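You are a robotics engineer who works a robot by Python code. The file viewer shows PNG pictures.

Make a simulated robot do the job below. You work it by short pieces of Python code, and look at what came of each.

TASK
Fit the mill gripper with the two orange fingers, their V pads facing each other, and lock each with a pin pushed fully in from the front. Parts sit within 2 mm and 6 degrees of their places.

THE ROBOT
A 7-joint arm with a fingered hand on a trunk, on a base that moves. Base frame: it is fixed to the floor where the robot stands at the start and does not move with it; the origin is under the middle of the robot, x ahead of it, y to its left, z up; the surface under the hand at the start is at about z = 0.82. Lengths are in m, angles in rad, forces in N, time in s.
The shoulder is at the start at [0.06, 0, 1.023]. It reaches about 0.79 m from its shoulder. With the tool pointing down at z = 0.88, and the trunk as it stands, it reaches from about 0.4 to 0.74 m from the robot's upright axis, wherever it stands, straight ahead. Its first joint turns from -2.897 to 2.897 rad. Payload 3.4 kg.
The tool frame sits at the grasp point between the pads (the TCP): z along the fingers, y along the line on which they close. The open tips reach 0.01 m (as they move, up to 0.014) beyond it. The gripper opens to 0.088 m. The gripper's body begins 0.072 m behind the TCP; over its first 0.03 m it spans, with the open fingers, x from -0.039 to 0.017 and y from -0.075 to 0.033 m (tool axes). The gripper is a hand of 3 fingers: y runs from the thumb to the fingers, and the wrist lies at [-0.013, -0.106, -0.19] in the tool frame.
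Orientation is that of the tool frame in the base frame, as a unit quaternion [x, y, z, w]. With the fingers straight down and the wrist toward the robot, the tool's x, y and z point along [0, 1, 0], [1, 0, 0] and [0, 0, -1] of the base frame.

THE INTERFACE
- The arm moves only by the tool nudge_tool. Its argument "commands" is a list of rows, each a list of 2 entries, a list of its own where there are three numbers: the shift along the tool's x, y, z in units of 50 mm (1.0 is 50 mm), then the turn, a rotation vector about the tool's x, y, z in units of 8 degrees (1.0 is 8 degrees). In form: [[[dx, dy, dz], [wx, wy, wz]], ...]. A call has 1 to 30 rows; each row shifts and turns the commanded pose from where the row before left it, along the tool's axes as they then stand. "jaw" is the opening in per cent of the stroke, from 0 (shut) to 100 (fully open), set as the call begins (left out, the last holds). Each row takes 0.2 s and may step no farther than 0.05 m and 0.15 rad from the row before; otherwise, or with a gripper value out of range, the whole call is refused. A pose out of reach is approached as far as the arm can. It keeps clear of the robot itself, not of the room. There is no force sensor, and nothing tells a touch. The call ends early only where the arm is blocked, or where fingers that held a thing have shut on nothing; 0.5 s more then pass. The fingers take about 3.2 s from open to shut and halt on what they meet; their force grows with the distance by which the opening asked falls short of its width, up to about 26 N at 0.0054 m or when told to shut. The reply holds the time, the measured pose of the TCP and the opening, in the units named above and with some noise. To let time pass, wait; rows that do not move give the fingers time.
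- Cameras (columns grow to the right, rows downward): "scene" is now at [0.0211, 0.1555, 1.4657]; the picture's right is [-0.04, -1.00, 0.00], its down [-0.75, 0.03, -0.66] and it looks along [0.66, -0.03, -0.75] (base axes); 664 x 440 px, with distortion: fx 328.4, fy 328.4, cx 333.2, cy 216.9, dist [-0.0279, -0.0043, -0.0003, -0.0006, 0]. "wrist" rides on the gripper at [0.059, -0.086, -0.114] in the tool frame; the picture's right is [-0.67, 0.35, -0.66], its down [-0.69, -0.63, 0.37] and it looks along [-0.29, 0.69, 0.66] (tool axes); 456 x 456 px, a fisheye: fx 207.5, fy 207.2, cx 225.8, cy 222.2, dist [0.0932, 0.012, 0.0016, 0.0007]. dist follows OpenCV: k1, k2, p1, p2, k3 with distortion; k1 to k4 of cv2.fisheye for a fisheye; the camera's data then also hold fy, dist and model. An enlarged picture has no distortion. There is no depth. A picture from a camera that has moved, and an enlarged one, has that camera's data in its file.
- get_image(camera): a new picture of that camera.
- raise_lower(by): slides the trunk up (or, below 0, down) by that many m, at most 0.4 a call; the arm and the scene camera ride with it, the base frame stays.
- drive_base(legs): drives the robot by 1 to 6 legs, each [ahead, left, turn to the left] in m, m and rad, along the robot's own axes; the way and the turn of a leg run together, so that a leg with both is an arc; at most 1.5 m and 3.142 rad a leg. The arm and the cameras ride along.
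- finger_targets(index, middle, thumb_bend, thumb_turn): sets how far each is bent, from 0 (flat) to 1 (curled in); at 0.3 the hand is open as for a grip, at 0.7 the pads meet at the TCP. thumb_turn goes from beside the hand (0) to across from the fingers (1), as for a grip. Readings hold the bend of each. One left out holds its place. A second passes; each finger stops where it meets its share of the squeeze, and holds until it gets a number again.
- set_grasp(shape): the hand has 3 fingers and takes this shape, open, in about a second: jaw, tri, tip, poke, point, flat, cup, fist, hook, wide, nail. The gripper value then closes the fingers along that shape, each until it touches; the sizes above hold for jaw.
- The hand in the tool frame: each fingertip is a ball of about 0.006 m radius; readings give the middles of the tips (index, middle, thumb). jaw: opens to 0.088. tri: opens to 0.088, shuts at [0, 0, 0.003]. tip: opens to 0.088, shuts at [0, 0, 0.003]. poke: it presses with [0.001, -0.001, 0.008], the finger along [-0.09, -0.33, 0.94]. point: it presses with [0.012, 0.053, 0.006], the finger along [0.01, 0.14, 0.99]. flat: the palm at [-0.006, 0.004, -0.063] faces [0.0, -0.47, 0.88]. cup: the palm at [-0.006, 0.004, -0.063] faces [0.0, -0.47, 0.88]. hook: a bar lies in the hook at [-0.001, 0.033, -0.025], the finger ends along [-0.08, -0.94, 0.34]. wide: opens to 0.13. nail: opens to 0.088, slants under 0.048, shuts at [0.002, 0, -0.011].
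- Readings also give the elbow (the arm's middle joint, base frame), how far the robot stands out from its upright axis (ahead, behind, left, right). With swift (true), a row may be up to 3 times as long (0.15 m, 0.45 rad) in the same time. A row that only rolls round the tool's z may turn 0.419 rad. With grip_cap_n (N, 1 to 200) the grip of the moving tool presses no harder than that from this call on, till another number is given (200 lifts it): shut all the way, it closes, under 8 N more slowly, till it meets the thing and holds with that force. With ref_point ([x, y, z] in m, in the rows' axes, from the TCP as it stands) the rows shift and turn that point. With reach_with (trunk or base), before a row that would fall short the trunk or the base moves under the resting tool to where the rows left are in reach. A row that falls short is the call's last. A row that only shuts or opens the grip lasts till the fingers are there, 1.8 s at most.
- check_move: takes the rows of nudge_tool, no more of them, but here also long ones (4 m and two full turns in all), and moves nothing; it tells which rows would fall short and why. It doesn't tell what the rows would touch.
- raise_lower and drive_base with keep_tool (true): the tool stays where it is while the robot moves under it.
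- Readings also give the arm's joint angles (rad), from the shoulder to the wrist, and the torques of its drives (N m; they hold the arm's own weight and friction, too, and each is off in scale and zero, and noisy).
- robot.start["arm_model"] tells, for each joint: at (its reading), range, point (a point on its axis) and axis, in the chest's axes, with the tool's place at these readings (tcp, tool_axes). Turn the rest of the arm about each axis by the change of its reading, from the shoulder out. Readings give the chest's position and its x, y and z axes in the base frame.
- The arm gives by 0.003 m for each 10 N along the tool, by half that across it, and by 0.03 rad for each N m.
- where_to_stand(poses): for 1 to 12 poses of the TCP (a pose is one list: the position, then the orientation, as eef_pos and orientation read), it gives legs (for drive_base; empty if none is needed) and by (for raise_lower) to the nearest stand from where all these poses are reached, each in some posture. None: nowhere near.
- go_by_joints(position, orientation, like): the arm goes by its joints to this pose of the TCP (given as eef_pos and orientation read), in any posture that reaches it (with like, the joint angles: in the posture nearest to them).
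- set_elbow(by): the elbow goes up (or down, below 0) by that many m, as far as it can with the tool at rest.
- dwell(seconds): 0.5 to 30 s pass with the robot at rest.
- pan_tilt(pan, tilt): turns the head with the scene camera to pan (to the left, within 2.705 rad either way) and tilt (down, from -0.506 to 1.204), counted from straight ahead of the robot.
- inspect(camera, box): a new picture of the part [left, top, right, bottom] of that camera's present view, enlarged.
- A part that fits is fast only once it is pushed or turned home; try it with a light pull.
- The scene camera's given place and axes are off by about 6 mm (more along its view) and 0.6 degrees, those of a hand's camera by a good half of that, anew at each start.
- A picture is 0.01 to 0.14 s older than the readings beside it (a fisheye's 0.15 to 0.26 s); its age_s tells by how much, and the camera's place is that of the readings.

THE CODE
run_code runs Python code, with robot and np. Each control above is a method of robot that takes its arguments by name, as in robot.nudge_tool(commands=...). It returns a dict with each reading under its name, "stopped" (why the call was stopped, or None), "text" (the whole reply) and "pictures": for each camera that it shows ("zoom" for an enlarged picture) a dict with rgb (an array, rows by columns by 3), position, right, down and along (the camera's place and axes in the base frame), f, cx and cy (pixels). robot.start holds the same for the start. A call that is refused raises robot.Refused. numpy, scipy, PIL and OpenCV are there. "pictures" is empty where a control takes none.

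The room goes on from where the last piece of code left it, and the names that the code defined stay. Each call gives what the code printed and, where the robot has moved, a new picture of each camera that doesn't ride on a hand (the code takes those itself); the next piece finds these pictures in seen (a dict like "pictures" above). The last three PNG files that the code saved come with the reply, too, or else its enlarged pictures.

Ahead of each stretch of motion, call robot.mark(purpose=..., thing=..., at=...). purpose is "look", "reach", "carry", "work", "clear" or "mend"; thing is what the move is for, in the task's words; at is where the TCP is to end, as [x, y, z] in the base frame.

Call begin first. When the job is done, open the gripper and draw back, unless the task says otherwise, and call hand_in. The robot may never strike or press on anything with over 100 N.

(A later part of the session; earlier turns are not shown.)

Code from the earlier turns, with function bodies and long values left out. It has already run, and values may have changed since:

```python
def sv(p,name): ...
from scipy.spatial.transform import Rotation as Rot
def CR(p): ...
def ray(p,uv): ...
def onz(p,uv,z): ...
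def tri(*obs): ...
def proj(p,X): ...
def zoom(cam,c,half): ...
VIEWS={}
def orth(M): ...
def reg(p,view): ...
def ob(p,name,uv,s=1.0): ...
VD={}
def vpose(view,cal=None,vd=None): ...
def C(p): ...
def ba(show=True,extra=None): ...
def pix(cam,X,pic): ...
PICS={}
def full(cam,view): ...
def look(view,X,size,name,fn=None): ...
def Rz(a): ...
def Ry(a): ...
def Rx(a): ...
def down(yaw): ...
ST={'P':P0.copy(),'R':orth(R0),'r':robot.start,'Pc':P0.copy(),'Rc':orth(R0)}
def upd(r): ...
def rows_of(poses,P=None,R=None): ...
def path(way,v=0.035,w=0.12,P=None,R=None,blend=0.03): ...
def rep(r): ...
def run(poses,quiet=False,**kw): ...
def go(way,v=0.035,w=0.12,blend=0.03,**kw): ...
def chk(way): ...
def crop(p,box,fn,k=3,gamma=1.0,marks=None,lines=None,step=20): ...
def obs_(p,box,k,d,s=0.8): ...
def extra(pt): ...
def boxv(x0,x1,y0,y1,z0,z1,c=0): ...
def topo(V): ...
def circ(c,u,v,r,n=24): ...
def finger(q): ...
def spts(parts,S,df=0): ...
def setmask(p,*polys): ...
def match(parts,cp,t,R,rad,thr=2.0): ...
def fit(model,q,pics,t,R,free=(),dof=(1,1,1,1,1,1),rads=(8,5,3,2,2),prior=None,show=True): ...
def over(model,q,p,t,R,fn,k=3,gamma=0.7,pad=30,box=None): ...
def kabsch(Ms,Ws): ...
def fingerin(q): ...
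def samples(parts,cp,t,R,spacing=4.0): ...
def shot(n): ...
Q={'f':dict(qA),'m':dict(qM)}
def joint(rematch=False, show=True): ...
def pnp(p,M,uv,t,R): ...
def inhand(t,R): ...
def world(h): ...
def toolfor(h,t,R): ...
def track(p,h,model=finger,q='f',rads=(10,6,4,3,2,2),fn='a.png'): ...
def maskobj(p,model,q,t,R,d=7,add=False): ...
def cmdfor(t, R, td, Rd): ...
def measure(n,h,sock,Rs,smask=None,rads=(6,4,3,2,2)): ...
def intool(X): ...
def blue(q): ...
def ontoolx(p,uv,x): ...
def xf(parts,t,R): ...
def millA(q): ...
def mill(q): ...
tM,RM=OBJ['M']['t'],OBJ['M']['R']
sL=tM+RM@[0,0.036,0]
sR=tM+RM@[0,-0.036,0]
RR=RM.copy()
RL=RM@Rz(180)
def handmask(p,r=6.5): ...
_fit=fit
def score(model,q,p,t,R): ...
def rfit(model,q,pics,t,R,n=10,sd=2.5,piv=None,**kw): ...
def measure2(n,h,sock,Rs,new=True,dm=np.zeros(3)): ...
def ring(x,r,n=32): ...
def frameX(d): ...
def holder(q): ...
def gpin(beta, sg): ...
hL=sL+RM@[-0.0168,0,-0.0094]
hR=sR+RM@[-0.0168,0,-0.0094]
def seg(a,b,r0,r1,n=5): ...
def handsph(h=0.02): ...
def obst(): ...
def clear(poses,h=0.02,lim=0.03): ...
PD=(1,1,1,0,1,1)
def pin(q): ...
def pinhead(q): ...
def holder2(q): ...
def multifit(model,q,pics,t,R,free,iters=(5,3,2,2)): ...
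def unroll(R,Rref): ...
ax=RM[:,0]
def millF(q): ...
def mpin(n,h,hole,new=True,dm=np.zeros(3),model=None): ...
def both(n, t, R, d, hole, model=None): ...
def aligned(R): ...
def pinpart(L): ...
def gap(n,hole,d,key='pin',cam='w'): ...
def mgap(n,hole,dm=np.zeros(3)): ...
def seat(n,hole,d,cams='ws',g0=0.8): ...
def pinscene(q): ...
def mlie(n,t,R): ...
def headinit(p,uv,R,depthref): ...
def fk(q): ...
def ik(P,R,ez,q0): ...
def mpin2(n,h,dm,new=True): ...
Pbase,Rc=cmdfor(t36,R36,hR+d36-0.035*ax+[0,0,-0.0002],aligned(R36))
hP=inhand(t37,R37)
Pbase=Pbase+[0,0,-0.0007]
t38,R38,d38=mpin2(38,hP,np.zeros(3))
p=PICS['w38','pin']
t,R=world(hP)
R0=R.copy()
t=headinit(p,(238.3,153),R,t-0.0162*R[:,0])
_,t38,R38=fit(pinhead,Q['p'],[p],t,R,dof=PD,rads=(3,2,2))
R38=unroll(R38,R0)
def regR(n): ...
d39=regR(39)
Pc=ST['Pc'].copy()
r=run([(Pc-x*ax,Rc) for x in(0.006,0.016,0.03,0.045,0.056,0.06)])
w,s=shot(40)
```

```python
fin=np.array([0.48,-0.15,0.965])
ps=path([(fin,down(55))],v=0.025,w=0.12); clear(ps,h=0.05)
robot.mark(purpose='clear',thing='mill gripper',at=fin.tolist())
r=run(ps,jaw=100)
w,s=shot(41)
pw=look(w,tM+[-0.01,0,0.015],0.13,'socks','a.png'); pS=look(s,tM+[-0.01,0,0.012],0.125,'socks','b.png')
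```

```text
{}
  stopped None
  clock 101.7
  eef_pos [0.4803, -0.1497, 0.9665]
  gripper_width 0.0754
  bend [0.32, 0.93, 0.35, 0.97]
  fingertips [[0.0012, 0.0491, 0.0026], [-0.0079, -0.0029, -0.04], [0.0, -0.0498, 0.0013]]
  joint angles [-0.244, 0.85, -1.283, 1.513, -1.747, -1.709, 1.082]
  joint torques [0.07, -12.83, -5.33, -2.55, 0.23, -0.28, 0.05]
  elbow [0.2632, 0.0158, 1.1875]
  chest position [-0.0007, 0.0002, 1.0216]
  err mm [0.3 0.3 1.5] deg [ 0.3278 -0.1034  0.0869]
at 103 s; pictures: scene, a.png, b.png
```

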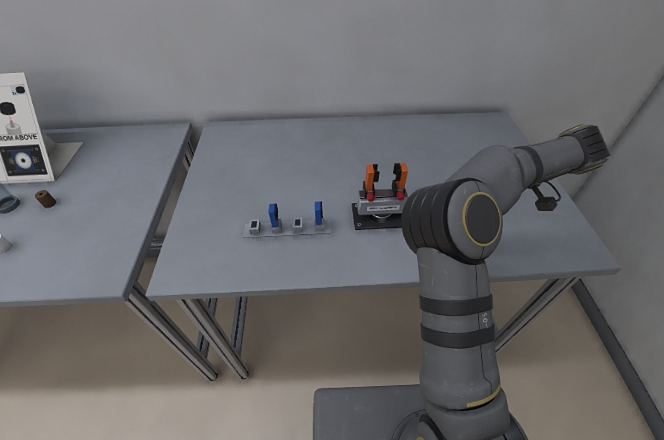

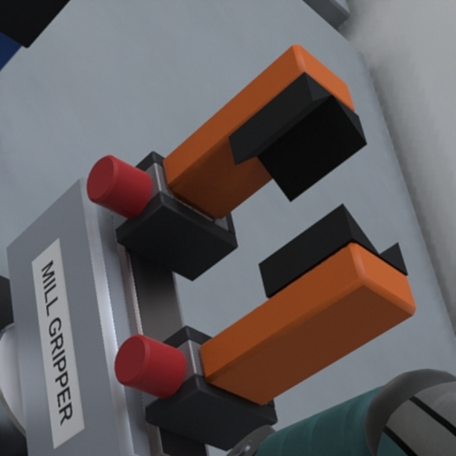

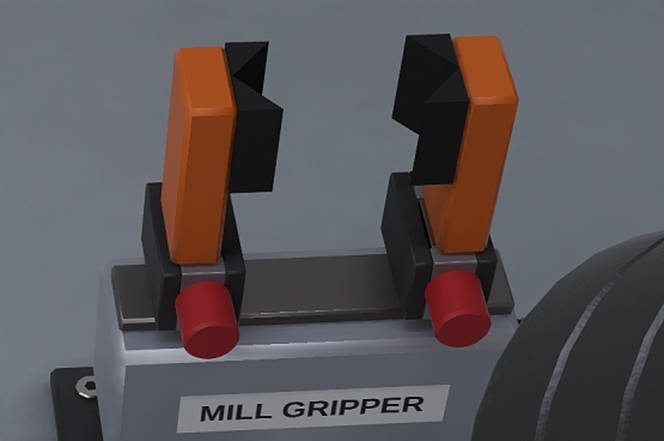

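```python
pwL=look('w41',hL+[0.005,0,0],0.08,'L'); pwR=look('w41',hR+[0.005,0,0],0.075,'R')
def full_(q): return millF(q)+[('occ',x[1]) for s_ in(36,-36) for x in xf(pin(Q['p'])[:1],np.array([-17.3,s_,-10.]),np.eye(3))]
for v,pp in(('w41',[pw,pwL,pwR]),('s41',[pS])):
    VD.pop(v,None)
    for p in pp:
        if v[0]=='w': handmask(p)
    _,tm,_=rfit(full_,Q['m'],pp,tM,RM,dof=(1,1,1,0,0,0) if v[0]=='w' else (0,1,1,0,0,0),sd=0.001,n=6); VD[v]=np.r_[VIEWS[v][2].T@(tM-tm),0,0,0]
for nm,h,p,f in(('L',hL,pwL,'a.png'),('R',hR,pwR,'b.png')):
    _,t,R=rfit(pinhead,Q['p'],[p,pS],h+RM@[-0.0006,0,-0.0005],RM,dof=PD,n=8,sd=1,piv=h)
    print('pin',nm,'shoulder',RM.T@(t-h)*1000,'head mid',RM.T@(t-0.008*R[:,0]-(h-0.008*ax))*1000,'deg',np.degrees(RM.T@R[:,0])[1:]); over(pinhead,Q['p'],p,t,R,f,k=4,pad=50)
for nm,s_,R_ in(('L',sL,RL),('R',sR,RR)):
    _,t,R=rfit(fingerin,Q['f'],[pw,pS],s_,R_,n=5,sd=0.5,piv=s_)
    print('finger',nm,RM.T@(t-s_)*1000,np.degrees(Rot.from_matrix(R@R_.T).as_rotvec()))
look('s41',[0.56,0.25,0.86],0.2,'rack','c.png')
```

```text
t [594.228   18.274  927.3953] eul [ 1.2378 -0.0002 -0.0023] {} [(206, 0.5), (206, 0.4), (205, 0.25)]
t [593.1338  18.156  926.4644] eul [1.2383 0.0001 0.0009] {} [(209, 0.25)]
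t [575.7848  53.2251 916.0486] eul [ 3.0587 -2.3772  0.3821] {} [(131, 0.25), (109, 0.24)]
pin L shoulder [-0.2436 -0.4784 -0.8044] head mid [-0.2327 -0.7322 -1.1362] deg [1.8178 2.3765]
t [577.3758 -18.806  916.1254] eul [ 1.5758 -2.2244 -1.0336] {} [(147, 0.22), (106, 0.24)]
pin R shoulder [-0.2106 -0.5271 -0.7276] head mid [-0.2044 -0.574  -1.0381] deg [0.3365 2.2238]
t [592.421   54.2394 926.4619] eul [-179.133    -0.3218   -0.0592] {} [(215, 0.5), (218, 0.25)]
finger L [-0.3894  0.176   0.2089] [ 0.0533  0.3228 -0.3722]
t [594.0275 -18.265  926.5541] eul [1.2538 0.0691 0.0578] {} [(213, 0.49), (192, 0.25)]
finger R [-0.3511 -0.3462  0.3011] [0.0563 0.0703 0.0147]
at 107 s; pictures: a.png, b.png, c.png
```

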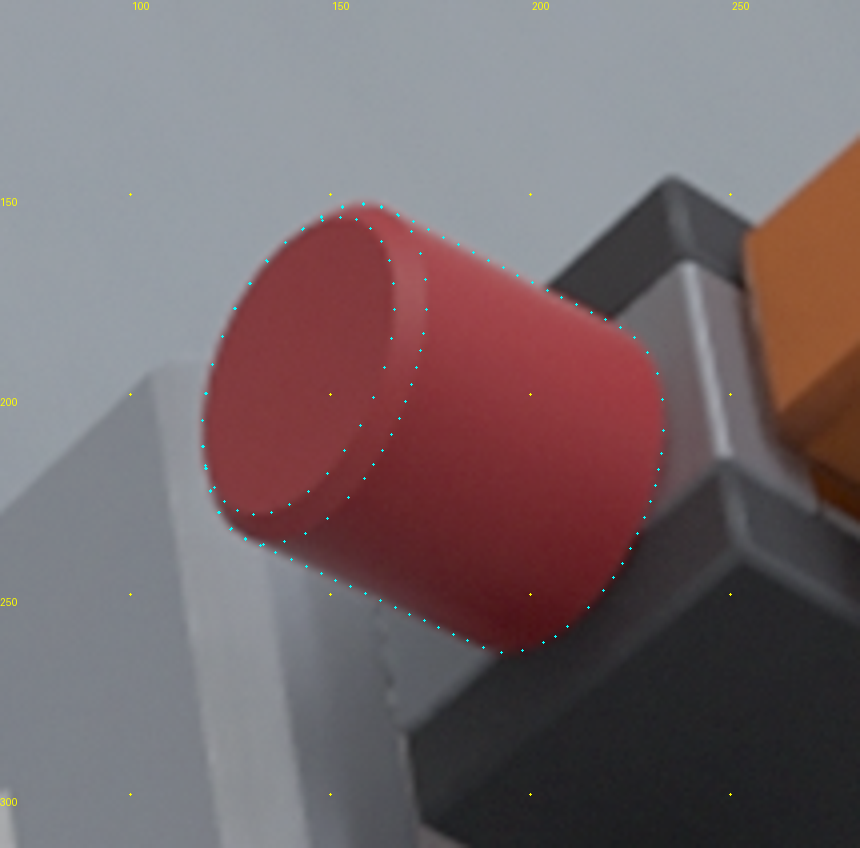

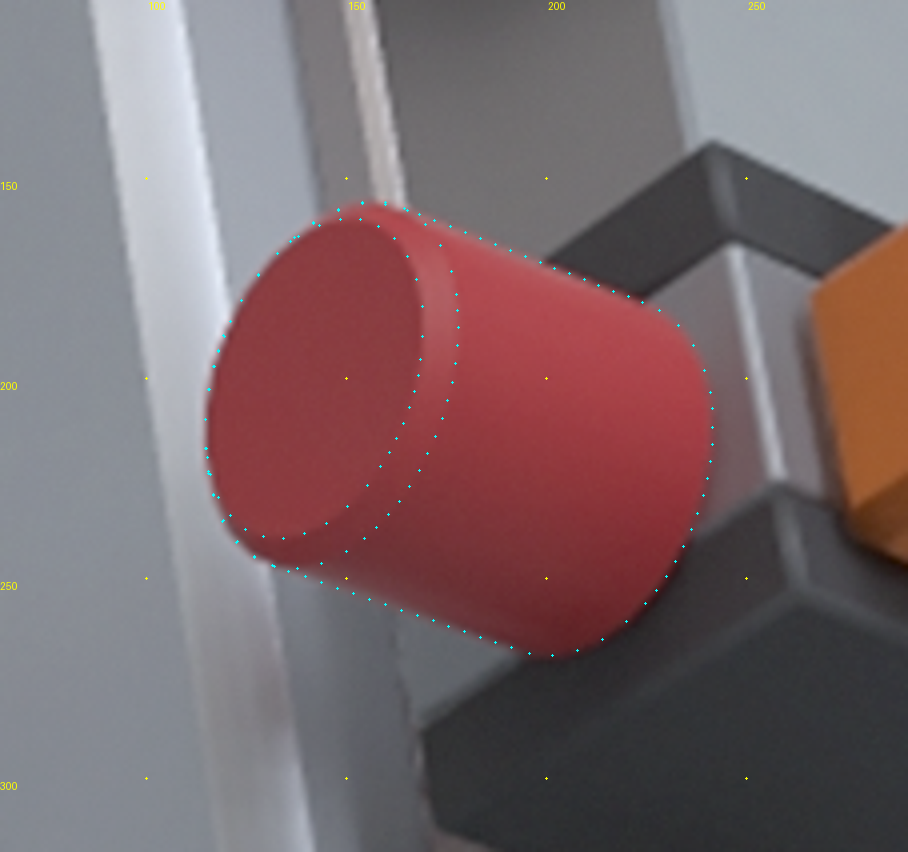

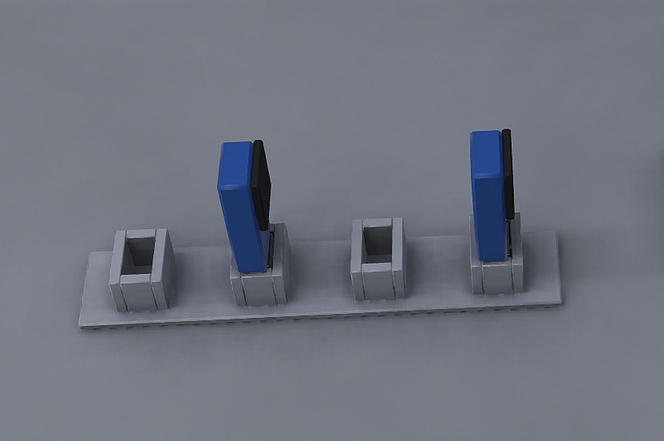

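Request:
hand_in()

```text
Handed in.
```

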